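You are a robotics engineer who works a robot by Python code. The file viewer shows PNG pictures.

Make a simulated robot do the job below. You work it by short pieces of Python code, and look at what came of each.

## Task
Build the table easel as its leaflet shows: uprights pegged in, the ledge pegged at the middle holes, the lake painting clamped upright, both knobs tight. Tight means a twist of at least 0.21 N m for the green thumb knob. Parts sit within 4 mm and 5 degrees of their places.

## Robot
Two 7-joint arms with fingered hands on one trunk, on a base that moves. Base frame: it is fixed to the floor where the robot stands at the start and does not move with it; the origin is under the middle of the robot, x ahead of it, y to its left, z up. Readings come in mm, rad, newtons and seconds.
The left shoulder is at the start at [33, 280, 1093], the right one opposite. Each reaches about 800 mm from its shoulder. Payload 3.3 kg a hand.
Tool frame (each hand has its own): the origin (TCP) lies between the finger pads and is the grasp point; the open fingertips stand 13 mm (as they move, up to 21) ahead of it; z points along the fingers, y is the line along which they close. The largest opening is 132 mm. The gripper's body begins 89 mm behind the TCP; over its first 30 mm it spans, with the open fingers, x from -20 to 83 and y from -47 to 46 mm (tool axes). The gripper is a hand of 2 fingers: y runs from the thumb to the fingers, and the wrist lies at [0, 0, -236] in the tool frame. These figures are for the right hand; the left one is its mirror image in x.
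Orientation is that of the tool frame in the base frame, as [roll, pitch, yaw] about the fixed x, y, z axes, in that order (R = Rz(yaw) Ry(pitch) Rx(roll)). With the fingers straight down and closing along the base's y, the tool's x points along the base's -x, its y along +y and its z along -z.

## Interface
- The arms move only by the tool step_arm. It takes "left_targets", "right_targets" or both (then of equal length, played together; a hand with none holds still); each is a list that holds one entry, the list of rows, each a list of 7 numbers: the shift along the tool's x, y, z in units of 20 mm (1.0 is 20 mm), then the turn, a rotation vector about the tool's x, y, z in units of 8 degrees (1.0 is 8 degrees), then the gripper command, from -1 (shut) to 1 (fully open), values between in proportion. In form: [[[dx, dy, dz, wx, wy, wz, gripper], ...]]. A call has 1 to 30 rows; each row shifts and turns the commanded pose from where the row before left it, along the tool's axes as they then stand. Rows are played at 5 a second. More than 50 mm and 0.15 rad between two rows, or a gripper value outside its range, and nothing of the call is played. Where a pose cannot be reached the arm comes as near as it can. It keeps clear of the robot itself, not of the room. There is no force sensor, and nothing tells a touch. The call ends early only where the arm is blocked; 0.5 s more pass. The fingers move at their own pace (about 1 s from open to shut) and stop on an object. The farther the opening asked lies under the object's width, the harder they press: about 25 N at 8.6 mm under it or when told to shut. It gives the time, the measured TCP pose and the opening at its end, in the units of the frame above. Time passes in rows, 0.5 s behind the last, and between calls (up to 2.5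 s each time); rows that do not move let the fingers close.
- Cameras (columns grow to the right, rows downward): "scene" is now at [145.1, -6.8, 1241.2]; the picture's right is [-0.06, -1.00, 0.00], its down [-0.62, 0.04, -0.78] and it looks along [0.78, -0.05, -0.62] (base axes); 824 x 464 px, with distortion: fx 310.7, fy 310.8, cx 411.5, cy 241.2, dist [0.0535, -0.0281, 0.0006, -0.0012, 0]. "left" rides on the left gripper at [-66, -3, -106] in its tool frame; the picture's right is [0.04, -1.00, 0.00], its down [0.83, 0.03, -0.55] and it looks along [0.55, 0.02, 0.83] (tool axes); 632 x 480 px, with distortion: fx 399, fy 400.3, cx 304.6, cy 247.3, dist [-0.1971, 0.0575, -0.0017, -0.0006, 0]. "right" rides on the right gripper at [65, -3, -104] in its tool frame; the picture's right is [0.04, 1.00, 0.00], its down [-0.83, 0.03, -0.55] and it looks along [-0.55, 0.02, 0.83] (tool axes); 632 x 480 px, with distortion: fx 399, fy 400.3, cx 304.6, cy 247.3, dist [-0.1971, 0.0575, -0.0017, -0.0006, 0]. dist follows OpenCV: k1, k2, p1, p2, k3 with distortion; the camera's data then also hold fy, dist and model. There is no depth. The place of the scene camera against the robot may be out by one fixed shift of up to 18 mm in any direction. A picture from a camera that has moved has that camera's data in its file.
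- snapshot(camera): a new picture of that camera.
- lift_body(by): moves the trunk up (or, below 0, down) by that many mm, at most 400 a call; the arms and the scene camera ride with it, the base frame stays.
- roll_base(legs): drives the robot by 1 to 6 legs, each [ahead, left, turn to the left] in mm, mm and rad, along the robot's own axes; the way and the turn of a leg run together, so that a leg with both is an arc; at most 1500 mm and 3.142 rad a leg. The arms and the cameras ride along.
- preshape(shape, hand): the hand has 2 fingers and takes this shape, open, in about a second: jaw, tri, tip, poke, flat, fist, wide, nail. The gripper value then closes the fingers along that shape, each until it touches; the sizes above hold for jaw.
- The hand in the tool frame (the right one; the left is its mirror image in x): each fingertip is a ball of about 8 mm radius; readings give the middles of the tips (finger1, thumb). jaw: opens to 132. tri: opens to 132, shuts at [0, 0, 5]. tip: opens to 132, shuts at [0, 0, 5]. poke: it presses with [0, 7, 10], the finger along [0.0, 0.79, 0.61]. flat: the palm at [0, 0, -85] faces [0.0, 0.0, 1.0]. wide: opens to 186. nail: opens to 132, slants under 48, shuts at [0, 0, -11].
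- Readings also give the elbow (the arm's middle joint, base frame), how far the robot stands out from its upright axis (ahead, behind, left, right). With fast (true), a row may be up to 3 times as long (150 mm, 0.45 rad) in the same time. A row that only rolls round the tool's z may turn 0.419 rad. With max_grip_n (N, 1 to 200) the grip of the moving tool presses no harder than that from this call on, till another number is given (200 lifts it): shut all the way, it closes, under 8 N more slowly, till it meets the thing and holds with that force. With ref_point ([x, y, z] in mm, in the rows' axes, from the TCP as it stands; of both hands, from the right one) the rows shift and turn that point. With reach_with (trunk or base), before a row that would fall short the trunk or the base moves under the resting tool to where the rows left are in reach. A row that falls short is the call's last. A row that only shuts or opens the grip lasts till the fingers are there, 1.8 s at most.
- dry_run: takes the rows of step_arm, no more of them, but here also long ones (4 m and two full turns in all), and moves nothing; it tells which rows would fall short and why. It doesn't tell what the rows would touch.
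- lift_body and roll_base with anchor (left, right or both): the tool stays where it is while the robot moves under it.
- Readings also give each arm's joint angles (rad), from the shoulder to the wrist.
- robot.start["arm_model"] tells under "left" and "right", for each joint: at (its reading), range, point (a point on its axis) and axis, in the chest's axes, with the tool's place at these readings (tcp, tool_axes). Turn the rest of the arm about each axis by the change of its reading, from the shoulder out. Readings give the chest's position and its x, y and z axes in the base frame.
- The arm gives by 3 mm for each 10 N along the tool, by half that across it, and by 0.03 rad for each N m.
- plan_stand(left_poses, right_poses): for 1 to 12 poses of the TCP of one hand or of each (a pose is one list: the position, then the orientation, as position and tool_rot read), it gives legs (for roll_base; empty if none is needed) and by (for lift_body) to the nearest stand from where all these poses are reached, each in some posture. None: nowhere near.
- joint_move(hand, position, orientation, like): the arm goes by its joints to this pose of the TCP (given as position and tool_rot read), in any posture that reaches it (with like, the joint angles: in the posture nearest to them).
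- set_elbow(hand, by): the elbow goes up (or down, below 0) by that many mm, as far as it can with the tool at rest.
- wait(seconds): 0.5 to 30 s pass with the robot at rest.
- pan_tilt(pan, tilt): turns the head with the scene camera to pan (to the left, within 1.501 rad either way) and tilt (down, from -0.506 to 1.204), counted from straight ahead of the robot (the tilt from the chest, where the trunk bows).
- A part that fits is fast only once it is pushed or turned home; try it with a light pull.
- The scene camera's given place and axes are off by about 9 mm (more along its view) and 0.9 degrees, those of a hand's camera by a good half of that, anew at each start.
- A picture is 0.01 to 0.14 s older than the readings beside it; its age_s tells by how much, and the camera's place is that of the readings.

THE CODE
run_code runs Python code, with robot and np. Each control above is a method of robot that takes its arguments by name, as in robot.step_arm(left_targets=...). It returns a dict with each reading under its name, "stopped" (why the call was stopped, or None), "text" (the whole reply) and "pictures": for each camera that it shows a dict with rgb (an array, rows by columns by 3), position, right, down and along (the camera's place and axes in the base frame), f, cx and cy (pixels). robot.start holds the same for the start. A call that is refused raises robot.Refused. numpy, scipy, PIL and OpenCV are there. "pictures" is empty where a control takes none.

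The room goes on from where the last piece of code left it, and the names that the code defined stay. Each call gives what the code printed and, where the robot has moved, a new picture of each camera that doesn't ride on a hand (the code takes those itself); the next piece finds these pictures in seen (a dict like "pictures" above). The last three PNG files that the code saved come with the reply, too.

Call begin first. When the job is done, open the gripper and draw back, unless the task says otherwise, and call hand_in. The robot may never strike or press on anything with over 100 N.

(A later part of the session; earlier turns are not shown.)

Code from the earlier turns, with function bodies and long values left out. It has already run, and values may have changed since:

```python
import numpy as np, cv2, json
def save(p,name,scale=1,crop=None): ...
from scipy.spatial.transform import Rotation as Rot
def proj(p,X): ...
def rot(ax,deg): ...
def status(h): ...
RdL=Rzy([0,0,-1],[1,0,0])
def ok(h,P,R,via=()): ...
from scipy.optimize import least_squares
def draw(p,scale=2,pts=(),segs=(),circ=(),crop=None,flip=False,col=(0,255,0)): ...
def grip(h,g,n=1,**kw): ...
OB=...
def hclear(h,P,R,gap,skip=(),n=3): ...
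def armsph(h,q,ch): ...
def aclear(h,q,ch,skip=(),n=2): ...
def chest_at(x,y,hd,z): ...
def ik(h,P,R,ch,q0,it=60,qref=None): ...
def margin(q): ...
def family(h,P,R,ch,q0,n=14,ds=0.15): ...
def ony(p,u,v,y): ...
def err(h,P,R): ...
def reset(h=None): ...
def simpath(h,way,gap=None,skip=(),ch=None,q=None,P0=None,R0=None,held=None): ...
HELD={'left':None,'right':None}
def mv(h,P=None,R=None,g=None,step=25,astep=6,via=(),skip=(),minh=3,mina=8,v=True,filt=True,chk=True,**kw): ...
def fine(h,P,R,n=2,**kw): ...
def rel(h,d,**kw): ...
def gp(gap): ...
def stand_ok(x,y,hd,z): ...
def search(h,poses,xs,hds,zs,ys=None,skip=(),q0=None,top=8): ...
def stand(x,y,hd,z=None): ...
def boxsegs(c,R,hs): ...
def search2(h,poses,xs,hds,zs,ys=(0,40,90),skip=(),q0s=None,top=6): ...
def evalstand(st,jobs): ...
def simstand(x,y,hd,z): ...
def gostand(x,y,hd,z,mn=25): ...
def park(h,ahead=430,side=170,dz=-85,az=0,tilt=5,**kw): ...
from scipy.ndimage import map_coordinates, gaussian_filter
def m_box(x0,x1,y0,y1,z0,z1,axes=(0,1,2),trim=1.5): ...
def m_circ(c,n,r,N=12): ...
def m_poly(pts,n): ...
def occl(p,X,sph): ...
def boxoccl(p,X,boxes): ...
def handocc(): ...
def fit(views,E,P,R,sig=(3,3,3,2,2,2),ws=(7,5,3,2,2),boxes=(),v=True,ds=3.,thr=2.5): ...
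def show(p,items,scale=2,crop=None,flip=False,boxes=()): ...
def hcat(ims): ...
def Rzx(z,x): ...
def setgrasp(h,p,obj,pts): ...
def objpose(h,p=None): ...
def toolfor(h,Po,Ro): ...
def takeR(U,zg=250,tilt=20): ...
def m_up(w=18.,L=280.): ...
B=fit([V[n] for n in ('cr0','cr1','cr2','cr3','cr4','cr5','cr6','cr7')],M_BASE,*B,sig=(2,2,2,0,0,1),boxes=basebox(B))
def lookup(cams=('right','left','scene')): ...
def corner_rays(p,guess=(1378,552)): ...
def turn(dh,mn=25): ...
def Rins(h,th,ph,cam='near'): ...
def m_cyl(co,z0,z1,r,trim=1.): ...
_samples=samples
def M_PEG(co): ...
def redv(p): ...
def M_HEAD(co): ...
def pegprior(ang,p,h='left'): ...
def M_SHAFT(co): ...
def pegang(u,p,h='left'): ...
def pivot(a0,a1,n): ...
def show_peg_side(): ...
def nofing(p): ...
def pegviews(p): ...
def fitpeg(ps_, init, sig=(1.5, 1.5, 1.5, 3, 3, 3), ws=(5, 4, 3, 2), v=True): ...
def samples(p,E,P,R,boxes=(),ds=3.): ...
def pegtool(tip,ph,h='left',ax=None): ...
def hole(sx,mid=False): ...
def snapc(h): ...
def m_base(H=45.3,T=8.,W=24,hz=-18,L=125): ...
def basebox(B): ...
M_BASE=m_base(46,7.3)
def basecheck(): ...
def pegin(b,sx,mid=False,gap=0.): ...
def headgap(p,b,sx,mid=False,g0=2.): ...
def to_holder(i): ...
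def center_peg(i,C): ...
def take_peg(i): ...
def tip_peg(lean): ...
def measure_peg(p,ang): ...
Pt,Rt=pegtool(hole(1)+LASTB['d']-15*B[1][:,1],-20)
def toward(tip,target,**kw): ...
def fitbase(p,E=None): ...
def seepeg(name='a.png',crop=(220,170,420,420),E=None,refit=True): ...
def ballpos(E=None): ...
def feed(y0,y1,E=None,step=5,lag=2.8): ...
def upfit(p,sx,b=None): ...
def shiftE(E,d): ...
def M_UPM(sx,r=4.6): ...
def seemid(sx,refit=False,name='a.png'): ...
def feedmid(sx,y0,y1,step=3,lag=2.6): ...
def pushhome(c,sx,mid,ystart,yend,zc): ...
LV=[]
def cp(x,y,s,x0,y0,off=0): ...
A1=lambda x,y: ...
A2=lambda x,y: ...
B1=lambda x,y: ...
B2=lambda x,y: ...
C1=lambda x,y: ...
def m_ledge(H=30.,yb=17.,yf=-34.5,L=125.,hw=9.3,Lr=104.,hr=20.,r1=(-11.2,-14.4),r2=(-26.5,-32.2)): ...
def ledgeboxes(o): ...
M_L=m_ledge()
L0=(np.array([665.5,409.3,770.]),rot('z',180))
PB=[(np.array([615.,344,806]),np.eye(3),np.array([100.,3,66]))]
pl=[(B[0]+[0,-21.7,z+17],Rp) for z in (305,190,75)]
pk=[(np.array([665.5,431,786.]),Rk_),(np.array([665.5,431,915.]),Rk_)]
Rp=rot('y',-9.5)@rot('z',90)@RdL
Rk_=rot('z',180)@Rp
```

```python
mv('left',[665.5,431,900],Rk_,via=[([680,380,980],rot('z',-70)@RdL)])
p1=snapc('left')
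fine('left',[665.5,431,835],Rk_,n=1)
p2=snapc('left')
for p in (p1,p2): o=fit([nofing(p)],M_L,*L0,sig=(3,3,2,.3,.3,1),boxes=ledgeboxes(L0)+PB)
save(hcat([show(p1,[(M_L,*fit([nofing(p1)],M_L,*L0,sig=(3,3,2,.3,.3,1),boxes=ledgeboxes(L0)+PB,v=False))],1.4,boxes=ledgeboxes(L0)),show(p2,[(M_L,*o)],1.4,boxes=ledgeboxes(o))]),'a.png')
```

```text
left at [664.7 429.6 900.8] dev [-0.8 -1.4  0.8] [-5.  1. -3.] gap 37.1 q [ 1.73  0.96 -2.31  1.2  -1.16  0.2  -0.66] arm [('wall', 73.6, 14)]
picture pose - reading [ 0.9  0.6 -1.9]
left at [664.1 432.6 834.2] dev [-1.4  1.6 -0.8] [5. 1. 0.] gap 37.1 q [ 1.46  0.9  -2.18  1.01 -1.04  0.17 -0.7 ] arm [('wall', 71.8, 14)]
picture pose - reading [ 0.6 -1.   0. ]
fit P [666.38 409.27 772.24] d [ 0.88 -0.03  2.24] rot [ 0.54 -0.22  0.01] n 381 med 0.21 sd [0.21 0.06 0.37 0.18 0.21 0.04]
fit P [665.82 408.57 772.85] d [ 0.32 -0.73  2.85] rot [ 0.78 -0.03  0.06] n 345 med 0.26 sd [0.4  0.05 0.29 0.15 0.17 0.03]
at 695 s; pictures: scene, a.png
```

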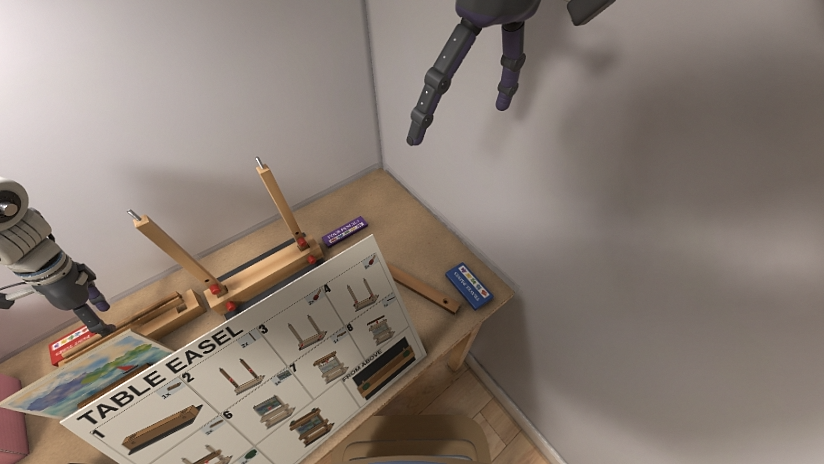

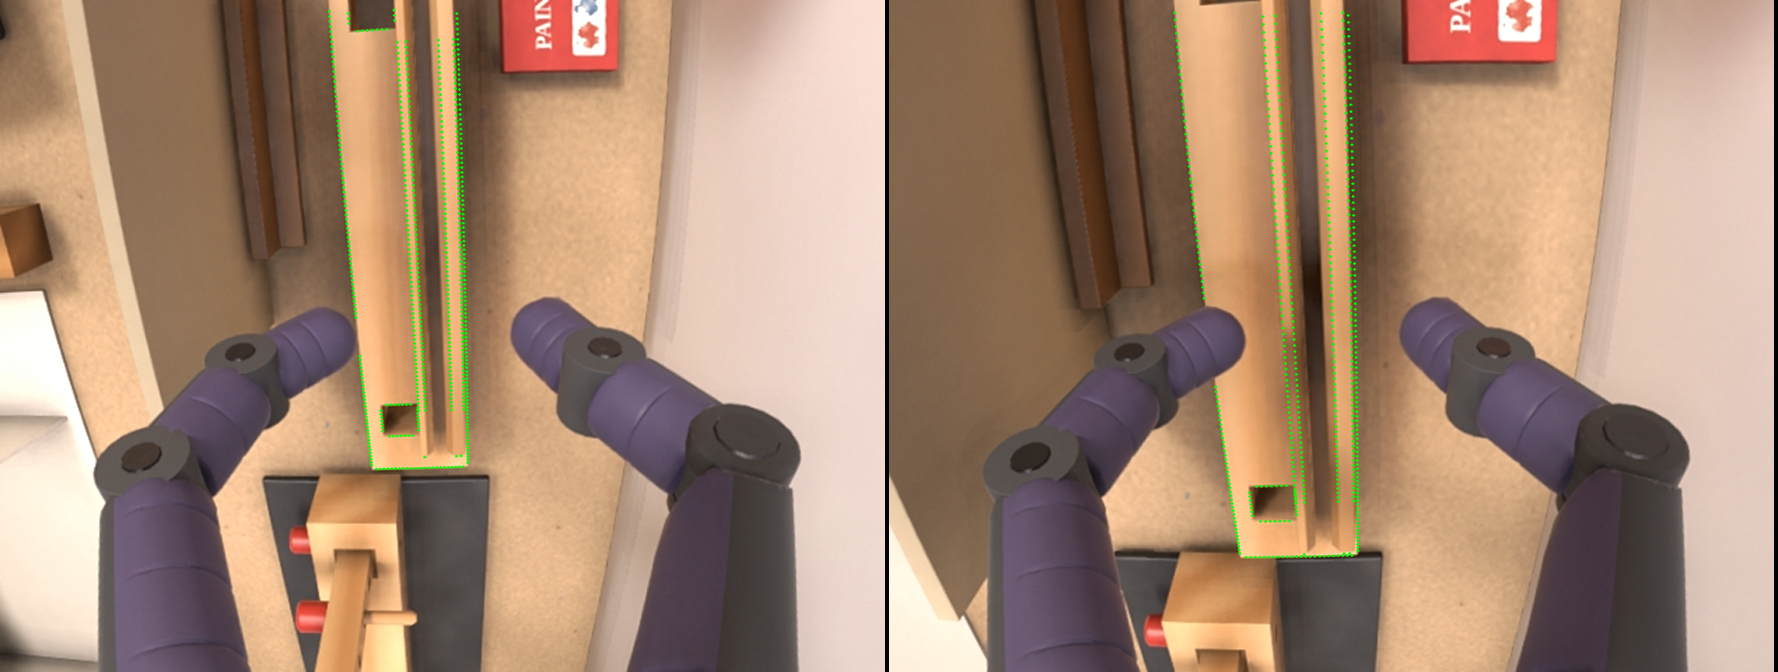

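```python
sk=['ledge','rail']
Pg=np.array([665.5,430.8,782.5])-5*Rk_[:,2]
fine('left',Pg,Rk_,n=2,step=10,skip=sk)
p=snapc('left'); o=fit([nofing(p)],M_L,*L0,sig=(3,3,2,.3,.3,1),boxes=ledgeboxes(L0)); P,R=p['poses']['left']
print('ball in ledge',o[1].T@(P+5*R[:,2]-o[0]))
save(show(p,[(M_L,*o)],1.6,boxes=ledgeboxes(o)),'a.png')
```

```text
left at [666.9 430.4 788.8] dev [ 0.5 -0.4  1.4] [-2. -3.  1.] gap 38.5 q [ 1.29  0.78 -2.18  0.8  -0.93  0.26 -0.72] arm [('upL', 62.0, 12)]
picture pose - reading [ 1.5  1.  -1.3]
fit P [669.51 408.44 769.98] d [ 4.01 -0.86 -0.02] rot [-0.06 -0.17  0.09] n 341 med 0.26 sd [0.45 0.03 0.16 0.09 0.14 0.03]
ball in ledge [  1.914 -22.969  12.648]
at 698 s; pictures: scene, a.png
```

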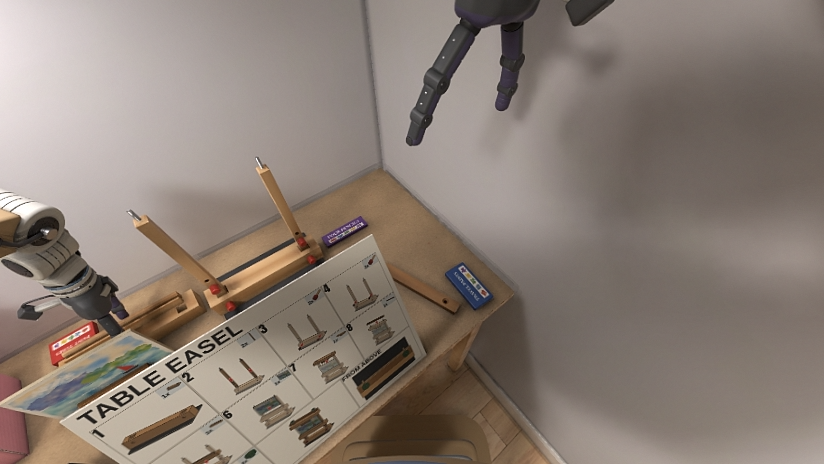

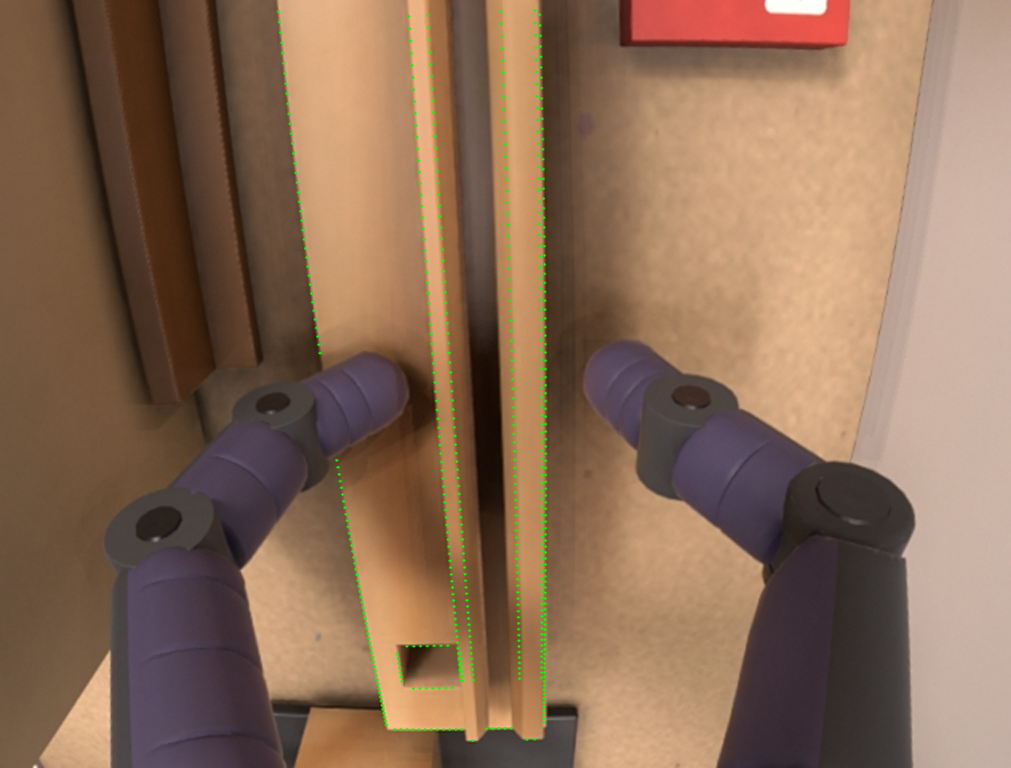

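```python
rel('left',[-1,-0.8,0],filt=False,skip=sk,v=False)
print(grip('left',-1,n=2,max_grip_n=200))
pa=snapc('left'); oa=fit([nofing(pa)],M_L,*o,sig=(3,3,2,1,1,1),boxes=ledgeboxes(o))
rel('left',[0,0,16],step=4,filt=False,skip=sk)
p=snapc('left'); ob=fit([nofing(p)],M_L,oa[0]+[0,0,16],oa[1],sig=(3,3,2,3,3,1),boxes=ledgeboxes((oa[0]+[0,0,16],oa[1])))
for p_,o_ in ((pa,oa),(p,ob)):
    P,R=p_['poses']['left']; print('ball in ledge',o_[1].T@(P+5*R[:,2]-o_[0]),np.degrees(Rot.from_matrix(o_[1]@rot('z',180)).as_rotvec()))
save(hcat([show(pa,[(M_L,*oa)],1.4,boxes=ledgeboxes(oa)),show(p,[(M_L,*ob)],1.4,boxes=ledgeboxes(ob))]),'a.png')
```

```text
23.1
picture pose - reading [ 0.9 -1.5  1. ]
fit P [666.93 407.7  772.32] d [-2.58 -0.74  2.34] rot [1.14 0.23 0.02] n 337 med 0.29 sd [0.42 0.05 0.19 0.12 0.14 0.03]
left at [666.5 430.8 801.9] dev [ 1.   0.9 -1.9] [ 6. -5.  2.] gap 21.0 q [ 1.35  0.84 -2.17  0.89 -0.96  0.21 -0.71] arm [('upL', 70.5, 12)]
fit P [662.93 406.6  789.47] d [-4.   -1.09  1.15] rot [-3.13 -0.06 -0.35] n 288 med 0.31 sd [0.61 0.04 0.28 0.14 0.24 0.03]
ball in ledge [ -0.26  -22.613   8.056] [1.086 0.059 0.109]
ball in ledge [ -2.445 -24.424   8.292] [-2.039  0.001 -0.244]
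at 701 s; pictures: scene, a.png
```

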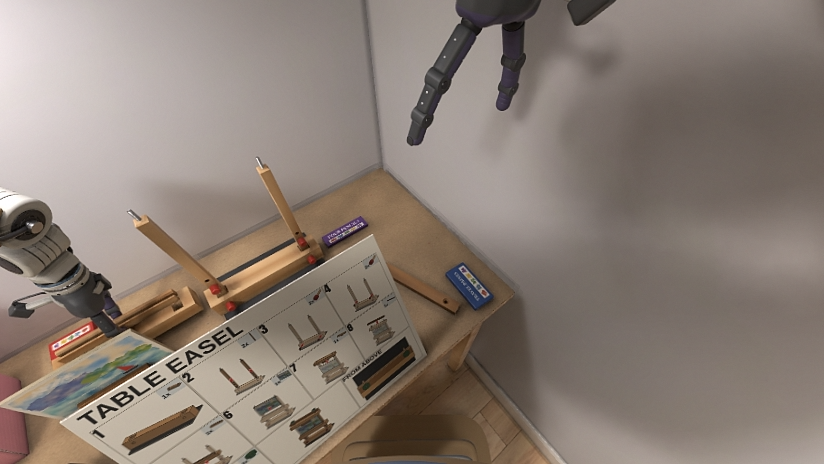

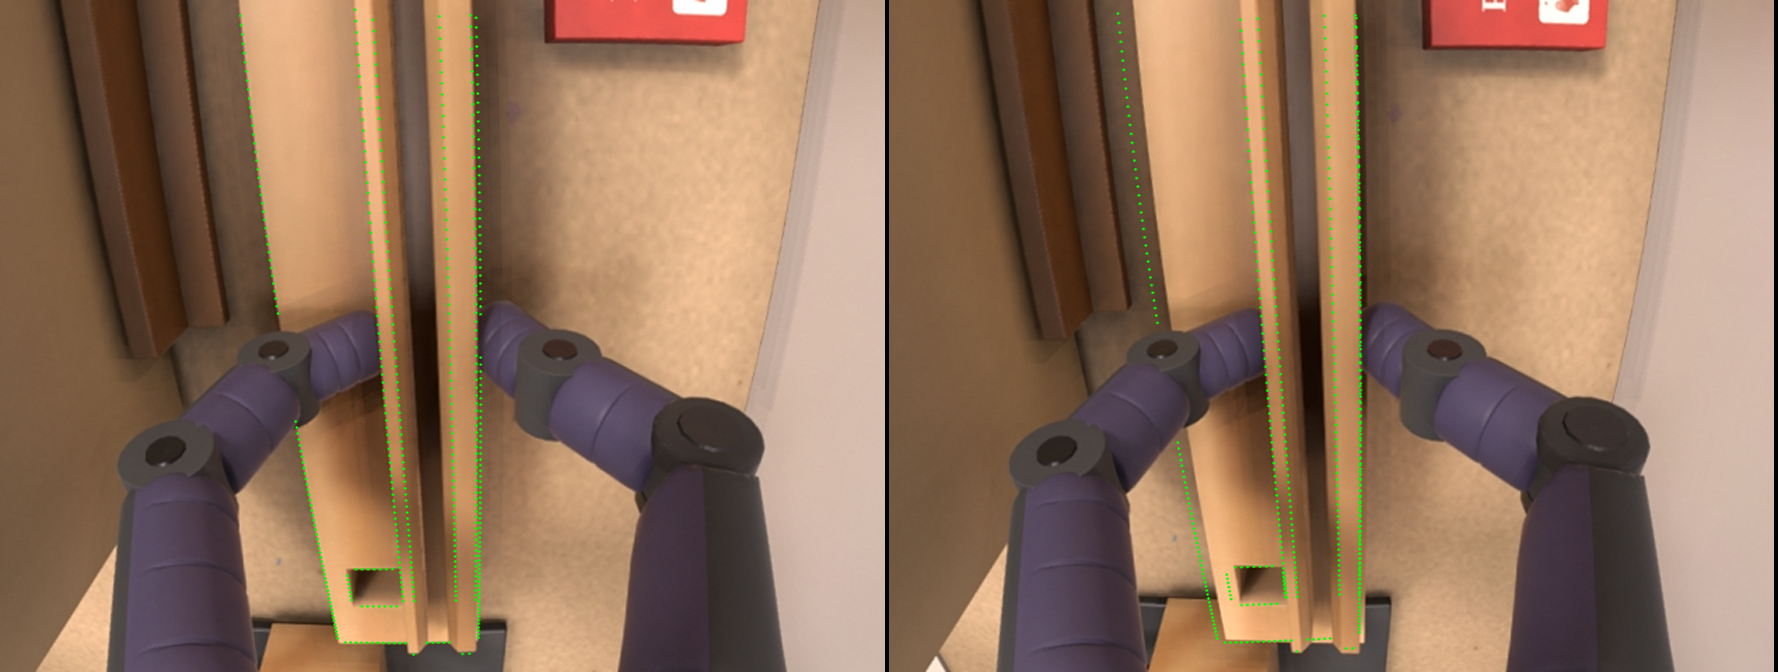

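```python
pl1=p
for th in (0,3,6,9,12):
    P,R=pl1['poses']['left']; c=P+5*R[:,2]; Ro=rot('x',th)@rot('z',180); o0=(c-Ro@[0,-22,11],Ro)
    ob=fit([nofing(pl1)],M_L,*o0,sig=(1,1,1,3,1,1),ws=(4,3,2,2),v=True); print(th,ob[1].T@(c-ob[0]),np.degrees(Rot.from_matrix(ob[1]@rot('z',180)).as_rotvec()))
save(hcat([draw(pa,5,crop=(220,380,370,480)),draw(pl1,5,crop=(220,380,370,480))]),'a.png')
```

```text
fit P [666.7  408.78 784.78] d [ 1.22 -0.52 -1.11] rot [-3.45 -0.7  -0.22] n 307 med 0.17 sd [0.37 0.03 0.15 0.1  0.14 0.03]
0 [  1.151 -21.743  13.46 ] [-3.454 -0.7   -0.218]
fit P [666.66 408.66 784.68] d [ 1.19 -1.24 -0.07] rot [-5.09 -0.75 -0.19] n 293 med 0.28 sd [0.37 0.03 0.15 0.15 0.13 0.03]
3 [  1.089 -22.175  13.041] [-2.088 -0.753 -0.173]
fit P [664.21 410.9  787.16] d [-1.27  0.34  3.51] rot [ 3.77  0.25 -0.28] n 252 med 0.3 sd [0.65 0.07 0.23 0.19 0.23 0.03]
6 [ -1.125 -21.756   6.131] [ 9.772  0.235 -0.297]
fit P [663.95 411.2  786.96] d [-1.53 -0.09  4.38] rot [ 1.54  0.85 -0.29] n 272 med 0.37 sd [0.65 0.05 0.25 0.12 0.24 0.03]
9 [ -1.279 -21.586   6.105] [10.535  0.829 -0.356]
fit P [665.09 411.61 785.17] d [-0.39 -0.45  3.62] rot [-0.71  1.74 -0.06] n 294 med 0.46 sd [0.58 0.05 0.26 0.12 0.22 0.03]
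12 [ -0.007 -21.595   7.644] [11.29   1.732 -0.242]
at 701 s; pictures: a.png
```

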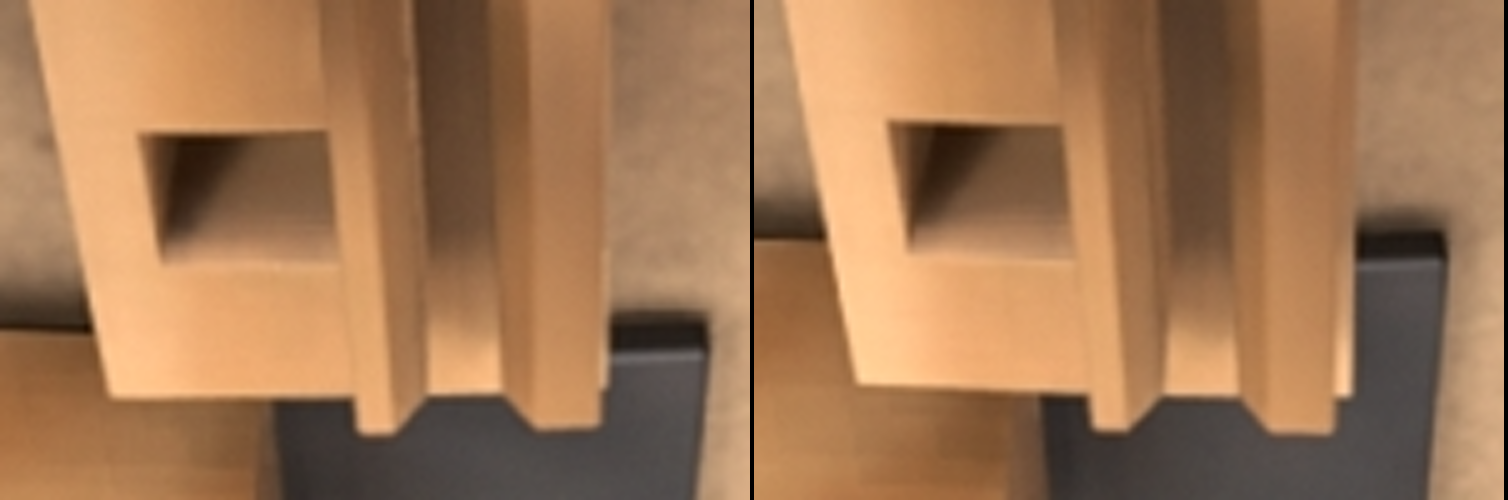

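```python
def edgemeas(p,X,Tn,P,R,w,thr=2.5):
    if 'sm' not in p: p['sm']=gaussian_filter(p['rgb'].astype(float),(0.7,0.7,0))
    uv=proj(p,X@R.T+P);t=proj(p,(X+Tn*.5)@R.T+P)-uv;t/=np.linalg.norm(t,axis=1)[:,None];n=np.c_[-t[:,1],t[:,0]]
    s=np.arange(-w-1,w+1.01,.25);g=0
    for o in(-1,0,1):
        q=uv[:,None]+s[None,:,None]*n[:,None]+o*t[:,None]
        g=g+np.stack([map_coordinates(p['sm'][...,c],[q[...,1],q[...,0]],order=1,mode='nearest') for c in range(3)],-1)/3
    gr=np.linalg.norm(g[:,4:]-g[:,:-4],axis=2);sm=s[2:-2]
    pk=np.zeros_like(gr,bool);pk[:,1:-1]=(gr[:,1:-1]>=gr[:,2:])&(gr[:,1:-1]>=gr[:,:-2])
    sc=np.where(pk,np.sqrt(gr)*np.exp(-.5*(sm/w)**2),0);j=sc.argmax(1);ii=np.arange(len(j));k=(sc[ii,j]>0)&(gr[ii,j]>thr)
    wj=np.clip(j[:,None]+np.arange(-3,4),0,len(sm)-1);ww=gr[ii[:,None],wj];ww=(ww-ww.min(1,keepdims=True))+1e-6;off=(ww*sm[wj]).sum(1)/ww.sum(1)
    return k,n,uv+off[:,None]*n
def refine(views,mk,par,psig,o0,bx=lambda o:(),sig=(1.5,1.5,1.5,.25,.25,.25),osig=(3,3,3,.05,.05,1),ws=(4,3,2,2),dmax=6):
    keys=list(psig); x0=np.array([par[k] for k in keys],float); sp=np.array([psig[k] for k in keys],float); nk=len(keys)
    cv=np.array([1,1,1]+[np.pi/180]*3); sg=np.array(sig)*cv; og=np.array(osig)*cv; y=np.zeros(nk+6+6*len(views))
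    def un(y):
        E=mk(**dict(par,**dict(zip(keys,x0+y[:nk]*sp)))); g=y[nk:nk+6]*og
        os=[(o0[0]+g[:3]+d[:3],Rot.from_rotvec(g[3:]+d[3:]).as_matrix()@o0[1]) for d in y[nk+6:].reshape(-1,6)*sg]
        return E,os
    for w in ws:
        E,os=un(y); obs=[]
        for p,o in zip(views,os):
            I=[];T=[];N=[];M=[]
            for i,e in enumerate(E):
                L=np.linalg.norm(e[0][1]-e[0][0]); X,Tn=_samples(p,[e],*o,bx(o),2. if L<60 else dmax)
                if len(X)==0: continue
                k,n,m=edgemeas(p,X,Tn,*o,w); I+=[i]*k.sum(); T+=list(np.linalg.norm(X[k]-e[0][0],axis=1)/L); N+=list(n[k]); M+=list(m[k])
            obs.append((np.array(I),np.array(T)[:,None],np.array(N),np.array(M)))
        def res(y):
            E,os=un(y); A=np.array([e[0] for e in E]); r=[]
            for p,o,(I,T,N,M) in zip(views,os,obs): r.append(((proj(p,(A[I,0]*(1-T)+A[I,1]*T)@o[1].T+o[0])-M)*N).sum(1))
            r=np.concatenate(r); c=max(.5,w/4); return np.r_[np.sign(r)*np.sqrt(np.log1p((r/c)**2))*c/0.8,y]
        so=least_squares(res,y,max_nfev=12); y=so.x
    E,os=un(y); out=dict(par,**dict(zip(keys,(x0+y[:nk]*sp).round(2).tolist()))); g=y[nk:nk+6]*og
    print(out,'med',np.median(np.abs(so.fun[:-len(y)])).round(2)*.8,'pose',(o0[0]+g[:3]).round(1),np.degrees(g[3:]).round(2)); print((y[nk+6:].reshape(-1,6)*sig).round(1))
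    return out,os,(o0[0]+g[:3],Rot.from_rotvec(g[3:]).as_matrix()@o0[1])
def ln(a,b,*ns): return (np.array([a,b],float),[np.array(n,float)/np.linalg.norm(n) for n in ns])
def m_ledge(H,yb,yf,L,hw,Lr,hr,a1,b1,a2,b2,c1,c2,hc):
    E=m_box(-L,L,yf,yb,-H,0)
    for sx in (-95,95): E+=m_poly([[sx-hw,-hw,0],[sx+hw,-hw,0],[sx+hw,hw,0],[sx-hw,hw,0]],[0,0,1])
    for a,b in ((a1,b1),(a2,b2)): E+=m_poly([[-Lr,a,hr],[Lr,a,hr],[Lr,b,hr],[-Lr,b,hr]],[0,0,1])
    E+=[ln([-90,c1,hc],[90,c1,hc],[0,-1,1]),ln([-90,c2,hc],[90,c2,hc],[0,1,1])]
    return E
def ledgeboxes(o): return [(o[0]+o[1]@c,o[1],np.array(h)) for c,h in (([0,-8.7,-15],[124,25,14.]),([0,-13.2,9],[103,1.6,9.5]),([0,-29,9],[103,2.8,9.5]))]
LP=dict(H=32.,yb=17.,yf=-34.5,L=125.,hw=9.3,Lr=104.,hr=20.,a1=-11.2,b1=-14.4,a2=-26.5,b2=-32.2,c1=-17.3,c2=-24.,hc=16.5)
vs=[nofing(v) for v in LV+[p1,p2,pa]]
LP2,os_,LG=refine(vs,m_ledge,LP,{k:1.5 for k in LP},(np.array([665.5,408.8,771.5]),rot('z',180)),bx=lambda o:ledgeboxes(o)+PB)
M_L=m_ledge(**LP2)
save(hcat([show(vs[-1],[(M_L,*os_[-1])],3,crop=(170,200,400,480),boxes=ledgeboxes(os_[-1])),show(vs[3],[(M_L,*os_[3])],3,crop=(220,0,420,280),boxes=ledgeboxes(os_[3]))]),'a.png')
```

```text
{'H': 33.4, 'yb': 16.98, 'yf': -32.97, 'L': 125.24, 'hw': 9.1, 'Lr': 103.96, 'hr': 19.84, 'a1': -10.76, 'b1': -13.88, 'a2': -26.21, 'b2': -32.03, 'c1': -16.88, 'c2': -23.5, 'hc': 15.89} med 0.11200000000000002 pose [665.8 409.1 772.1] [ 0.01 -0.02  0.09]
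[[ 0.6  1.5 -1.   0.1 -0.   0. ]
 [ 0.1 -0.6  0.6 -0.  -0.1 -0. ]
 [-0.7 -0.1 -0.2  0.  -0.1  0. ]
 [-1.1  0.8 -0.  -0.1 -0.  -0. ]
 [ 0.7  0.3 -0.1 -0.1 -0.2 -0.1]
 [-0.3 -0.4  0.8  0.1 -0.1 -0. ]
 [ 0.9 -1.4  0.1  0.1 -0.1  0.1]]
at 701 s; pictures: a.png
```

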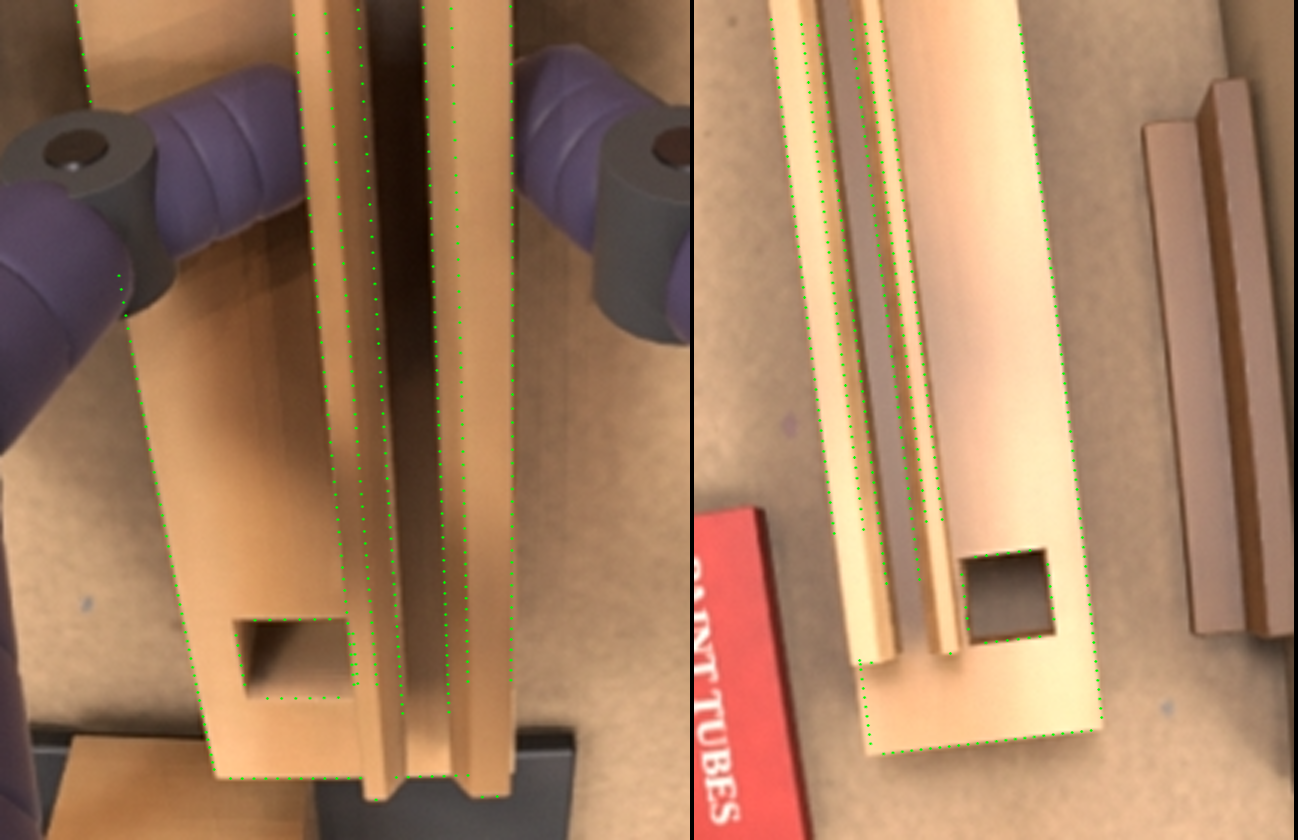

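```python
def inhand(p,E,o0,bx=lambda o:(),sig=(1.5,1.5,1.5,3,2,1),ws=(5,4,3,2,2),h='left',v=False,nom=np.eye(3)):
    o=fit([nofing(p)],E,*o0,sig=sig,ws=ws,boxes=bx(o0),v=v); P,R=p['poses'][h]
    print('ball in part',(o[1].T@(P+5*R[:,2]-o[0])).round(1),'rot',np.degrees(Rot.from_matrix(o[1]@nom.T).as_rotvec()).round(2),'at',o[0].round(1)); return o
Z180=rot('z',180)
inhand(pa,M_L,os_[-1],ledgeboxes,nom=Z180,v=True)
robot.wait(seconds=4); pl2=snapc('left')
for pp in (pl1,pl2):
  for th in (3,6):
    P,R=pp['poses']['left']; c=P+5*R[:,2]; Ro=rot('x',th)@Z180; o0=(c-Ro@[0,-21.8,8.5],Ro)
    ob=inhand(pp,M_L,o0,ledgeboxes,nom=Z180,v=True)
save(show(pl2,[(M_L,*ob)],2,crop=(150,0,450,480),boxes=ledgeboxes(ob)),'a.png')
```

```text
fit P [665.   408.03 773.22] d [-1.67  0.29  1.04] rot [ 0.84 -0.07  0.04] n 453 med 0.3 sd [0.41 0.04 0.16 0.12 0.13 0.02]
ball in part [ -2.2 -22.2   7.2] rot [ 0.99 -0.16  0.19] at [665.  408.  773.2]
fit P [664.76 408.72 786.7 ] d [-0.72 -1.25 -0.56] rot [ 0.31 -0.59 -0.2 ] n 379 med 0.17 sd [0.43 0.06 0.22 0.15 0.14 0.03]
ball in part [ -0.7 -23.1   8.9] rot [ 3.31 -0.59 -0.19] at [664.8 408.7 786.7]
fit P [663.93 409.78 786.51] d [-1.55 -0.72  0.36] rot [ 0.19 -1.09 -0.21] n 424 med 0.32 sd [0.58 0.04 0.21 0.13 0.21 0.02]
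ball in part [ -1.7 -22.5   8. ] rot [ 6.19 -1.1  -0.15] at [663.9 409.8 786.5]
fit P [664.82 408.85 786.48] d [-0.57 -1.18 -0.67] rot [ 0.24 -0.63 -0.2 ] n 382 med 0.15 sd [0.42 0.06 0.22 0.15 0.14 0.03]
ball in part [ -0.6 -23.1   9. ] rot [ 3.24 -0.64 -0.19] at [664.8 408.8 786.5]
fit P [664.84 408.85 786.46] d [-0.56 -1.71  0.42] rot [-2.76 -0.63 -0.22] n 383 med 0.15 sd [0.43 0.06 0.22 0.15 0.14 0.02]
ball in part [ -0.6 -23.1   9. ] rot [ 3.24 -0.64 -0.19] at [664.8 408.8 786.5]
at 705 s; pictures: scene, a.png
```

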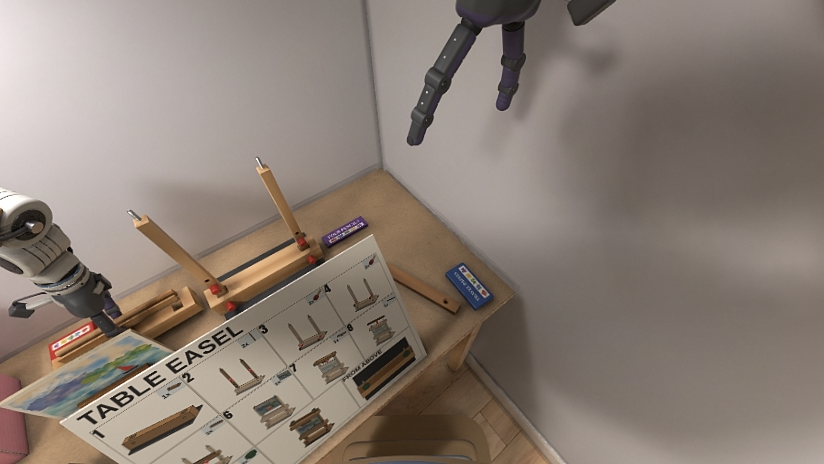

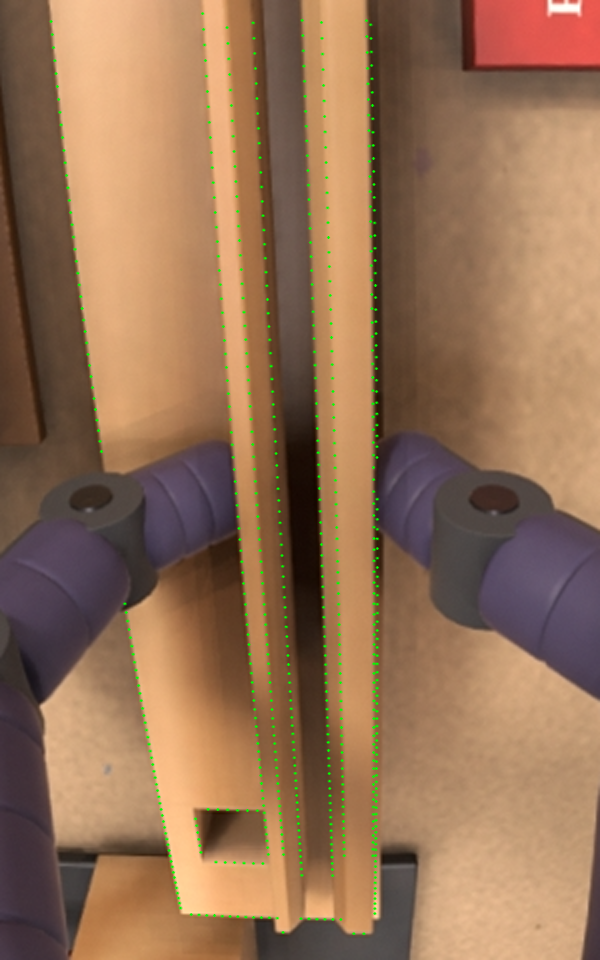

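```python
LEDGE_S=[[x,y,z,r] for x in np.linspace(-115,115,13) for y,z,r in ((-22,-23,13),(6,-23,13),(-22,-8,12),(6,-9,12))]+[[x,-21.5,10,13] for x in np.linspace(-95,95,9)]
setgrasp('left',pl2,ob,LEDGE_S)
del OB['ledge'],OB['rail']
rel('left',[0,0,150],step=15,minh=0)
def Rl(a,tilt=9.5): return rot('z',a)@rot('y',tilt)@rot('z',-90)@RdL
way=[([660,370,965],Rl(0))]+[([655,350,965],Rl(a)) for a in (30,60,90,120,150,180)]
print(simpath('left',way,held=HELD['left']))
print(ok('left',*way[-1],via=way[:-1]))
```

```text
grasp [ 1.1 22.6 15.1] ball centre in part [ -0.6 -23.1   9. ]
left at [665.7 431.7 951.4] dev [ 0.2  1.9 -2.4] [ 5. -5. -0.] gap 21.0 q [ 1.79  1.04 -2.11  1.23 -1.38  0.1  -0.72] arm [('wall', 76.0, 14)]
{'hand': [('paint', 37.7, 83), ('upL', 41.9, 35), ('wall', 70.8, 15)], 'arm': [('wall', 82.5, 14), ('upL', 136.4, 14)], 'err': np.float64(0.0), 'margin': np.float64(0.0), 'q': array([ 1.91 ,  1.535, -1.993,  1.734, -1.354,  0.103,  2.434])}
(True, 'every row is in reach\nleft fingertips at the last pose, as now bent (base frame): [[1239.0, 108.0, 962.0], [1225.0, 79.0, 963.0]]')
at 707 s; pictures: scene
```

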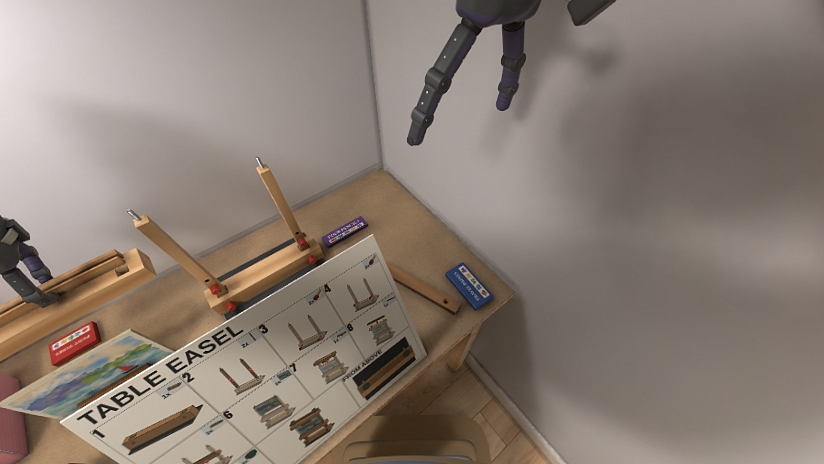

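```python
mv('left',*way[-1],via=way[:-1],step=15,astep=5)
p=snapc('left'); o=inhand(p,M_L,objpose('left',p),ledgeboxes,sig=(1,1,1,2,2,1))
save(show(p,[(M_L,*o)],1.5,boxes=ledgeboxes(o)),'a.png')
```

```text
left at [655.2 348.4 965.5] dev [ 0.2 -1.6  0.5] [-9. -2.  4.] gap 19.7 q [ 1.83  1.55 -1.88  1.75 -1.38  0.1   2.44] arm [('wall', 152.8, 14)]
ball in part [ -2.  -22.1   9. ] rot [-1.7   0.91  0.56] at [657.7 369.7 950.9]
at 717 s; pictures: scene, a.png
```

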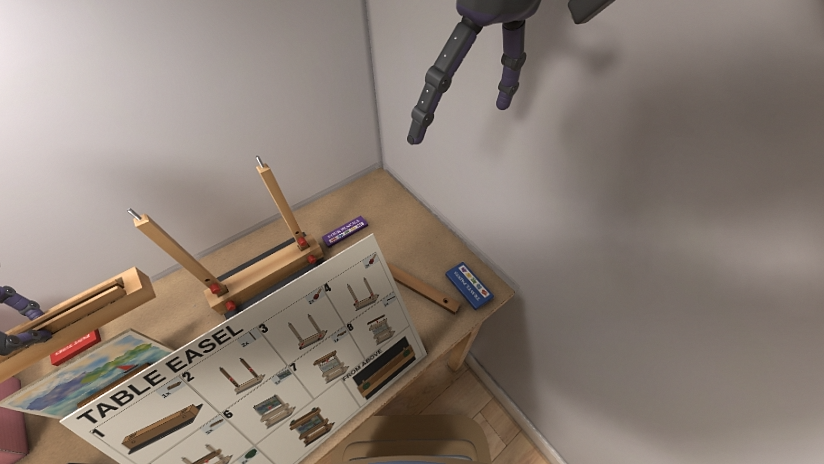

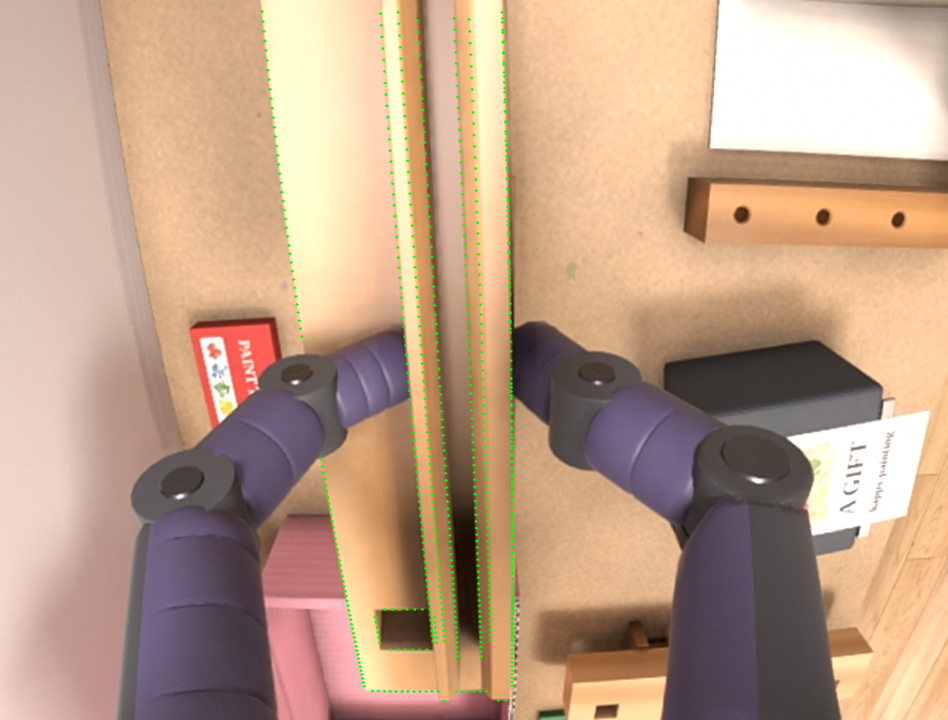

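```python
setgrasp('left',p,o,LEDGE_S)
mv('left',[690,340,1000],None,step=15)
gostand(915,-192,71,1268)
p=snapc('left'); o=inhand(p,M_L,objpose('left',p),ledgeboxes,sig=(1,1,1,2,2,1)); setgrasp('left',p,o,LEDGE_S)
def ledgetool(z,d=(0,0,0)): return toolfor('left',B[0]+B[1]@(np.array([0,0,z])+d),B[1])
Pt,Rt=ledgetool(320); print(Pt)
way=[(np.array([600,300,1130.]),Rt),(Pt,Rt)]
print(simpath('left',way,held=HELD['left']))
print(ok('left',*ledgetool(79),via=way+[ledgetool(200)]))
```

```text
grasp [-0.1 21.9 14.6] ball centre in part [ -2.  -22.1   9. ]
left at [ 689.8  340.5 1000.9] dev [-0.2  0.5  0.9] [ 3. -1.  1.] gap 19.6 q [ 1.88  1.49 -1.8   1.85 -1.48  0.13  2.6 ] arm [('lamp', 151.8, 12)]
[('l:upL', 13.0, 83), ('l:paint', 64.1, 83), ('r:wallR', 68.2, 15), ('l:leaf', 98.3, 15)]
Traceback (most recent call last):
  File "code143", line 3, in <module>
    gostand(915,-192,71,1268)
    ~~~~~~~^^^^^^^^^^^^^^^^^^
  File "code40", line 21, in gostand
    if w[0][1]<mn: raise Exception('stand clearance')
                   ^^^^^^^^^^^^^^^^^^^^^^^^^^^^^^^^^^
Exception: stand clearance
at 718 s; pictures: scene
```

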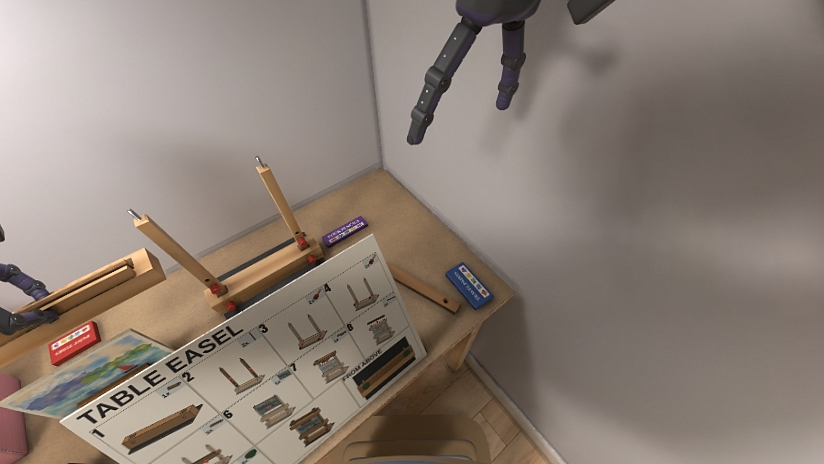

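```python
mv('left',[660,340,1000],None,step=15)
gostand(915,-192,71,1268)
p=snapc('left'); o=inhand(p,M_L,objpose('left',p),ledgeboxes,sig=(1,1,1,2,2,1)); setgrasp('left',p,o,LEDGE_S)
def ledgetool(z,d=(0,0,0)): return toolfor('left',B[0]+B[1]@(np.array([0,0,z])+d),B[1])
Pt,Rt=ledgetool(320); print(Pt)
way=[(np.array([620,300,1130.]),Rt),(Pt,Rt)]
print(simpath('left',way,held=HELD['left']))
print(ok('left',*ledgetool(79),via=way+[ledgetool(200)]))
```

```text
!! ['left hand out of reach, approached as far as the arm can: row 2 (row 2: joint 3, 5 at its end (1 is at the shoulder); short by 6.0 mm and 0.0 rad)']
left P [ 664.7  341.8 1000.1] z [ 0.165 -0.004 -0.986] y [-0.003  1.    -0.005] gap 19.6 q [2.471, 1.541, -2.402, 1.833, -1.491, 0.136, 2.529] elb [ 479.  192. 1296.]
Traceback (most recent call last):
  File "code144", line 1, in <module>
    mv('left',[660,340,1000],None,step=15)
    ~~^^^^^^^^^^^^^^^^^^^^^^^^^^^^^^^^^^^^
  File "code31", line 38, in mv
    reset(h); status(h); raise Exception('move fell short')
                         ^^^^^^^^^^^^^^^^^^^^^^^^^^^^^^^^^^
Exception: move fell short
at 719 s; pictures: scene
```

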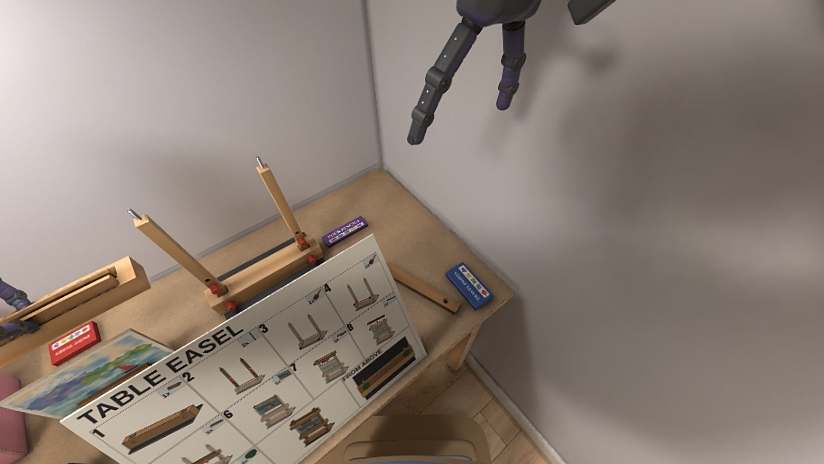

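```python
gostand(915,-192,71,1280)
p=snapc('left'); o=inhand(p,M_L,objpose('left',p),ledgeboxes,sig=(1,1,1,2,2,1),nom=rot('z',19)); setgrasp('left',p,o,LEDGE_S)
def ledgetool(z,d=(0,0,0)): return toolfor('left',B[0]+B[1]@(np.array([0,0,z])+d),B[1])
Pt,Rt=ledgetool(320); print(Pt)
for way in ([(np.array([620,340,990.]),Rt),(np.array([660,400,1060.]),Rt),(np.array([680,420,1130.]),Rt),(Pt,Rt)],
            [(np.array([620,300,980.]),Rt),(np.array([700,285,990.]),Rt),(np.array([937,285,1000.]),Rt),(np.array([937,295,1125.]),Rt),(Pt,Rt)]):
    print(simpath('left',way,held=HELD['left']))
    print(ok('left',*ledgetool(79),via=way+[ledgetool(200)]))
```

```text
[('l:upL', 36.7, 83), ('r:wallR', 67.7, 15), ('l:paint', 76.9, 83), ('l:leaf', 107.0, 15)]
base (array([ 909.327, -190.885]), np.float64(71.38146874413592)) chest [ 907.466 -183.042 1279.2  ]
L [516.778 252.665 994.1  ] R [1118.149  199.95  1194.7  ]
picture pose - reading [ 2.2 -1.3 -1.5]
ball in part [ -1.4 -22.2   9.4] rot [-1.58  0.68  0.48] at [513.6 272.7 977.8]
grasp [ 0.5 22.  14.8] ball centre in part [ -1.4 -22.2   9.4]
[ 935.065  354.189 1126.424]
{'hand': [('upR', 18.1, 79), ('upL', 18.2, 39), ('paint', 66.7, 74)], 'arm': [('lamp', 38.1, 12), ('wall', 84.7, 14)], 'err': np.float64(0.3), 'margin': np.float64(0.0), 'q': array([ 2.004, -0.049, -2.141,  0.622, -1.408,  0.81 ,  2.556])}
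(True, 'every row is in reach\nleft fingertips at the last pose, as now bent (base frame): [[1495.0, -7.0, 881.0], [1482.0, -35.0, 880.0]]')
{'hand': [('upR', 17.8, 79), ('upL', 17.8, 39), ('paint', 57.6, 39)], 'arm': [('lamp', 38.8, 12), ('upL', 142.2, 14)], 'err': np.float64(0.0), 'margin': np.float64(0.0), 'q': array([ 1.997, -0.058, -2.136,  0.593, -1.429,  0.807,  2.531])}
(True, 'every row is in reach\nleft fingertips at the last pose, as now bent (base frame): [[1496.0, -7.0, 881.0], [1482.0, -34.0, 880.0]]')
at 722 s; pictures: scene
```

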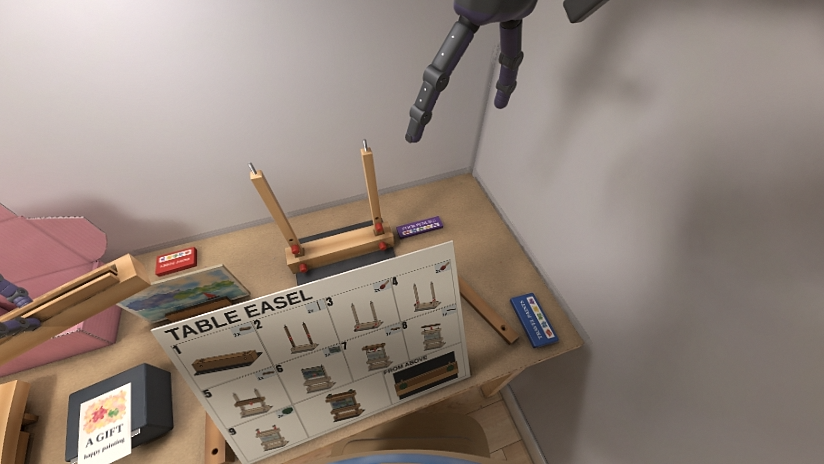

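```python
Pt,Rt=ledgetool(316,(0,-45,0))
way=[(np.array([620,330,990.]),Rt),(np.array([660,380,1060.]),Rt),(np.array([690,390,1130.]),Rt),(np.array([800,350,1130.]),Rt)]
print(ok('left',Pt,Rt,via=way))
mv('left',Pt,Rt,via=way,step=15,astep=4)
fine('left',Pt,Rt,n=1)
p=snapc('left'); o=inhand(p,M_L,objpose('left',p),ledgeboxes,sig=(1,1,1,2,2,1))
def M_TOP(sx):
    E=m_box(-9,9,-9,9,100,242,axes=(2,))+m_poly([[-9,-9,242],[9,-9,242],[9,9,242],[-9,9,242]],[0,0,1])+m_poly([[-7,-7,244],[7,-7,244],[7,7,244],[-7,7,244]],[0,0,1])+m_circ([0,0,266],[0,0,1],2.2,8)
    return shiftE(E,[sx*95,0,0])
save(show(p,[(M_L,*o),(M_TOP(-1)+M_TOP(1)+M_BASE,*B)],2,boxes=ledgeboxes(o)),'a.png')
```

```text
(True, 'every row is in reach\nleft fingertips at the last pose, as now bent (base frame): [[1476.0, -48.0, 1118.0], [1463.0, -76.0, 1117.0]]')
left at [ 936.4  309.8 1122.3] dev [ 1.8  0.6 -0.1] [ 2. -0. -1.] gap 19.5 q [ 2.1   0.2  -1.95  1.25 -1.27  0.57  2.98] arm [('lamp', 50.5, 12)]
left at [ 934.1  308.6 1120.9] dev [-0.5 -0.6 -1.5] [ 2. -0. -1.] gap 19.5 q [ 2.1   0.21 -1.94  1.26 -1.27  0.57  2.98] arm [('lamp', 50.3, 12)]
picture pose - reading [ 1.  -0.9 -0.4]
ball in part [ -1.  -22.6   9.6] rot [-0.29  0.48 -0.75] at [ 937.2  330.2 1105.9]
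at 733 s; pictures: scene, a.png
```

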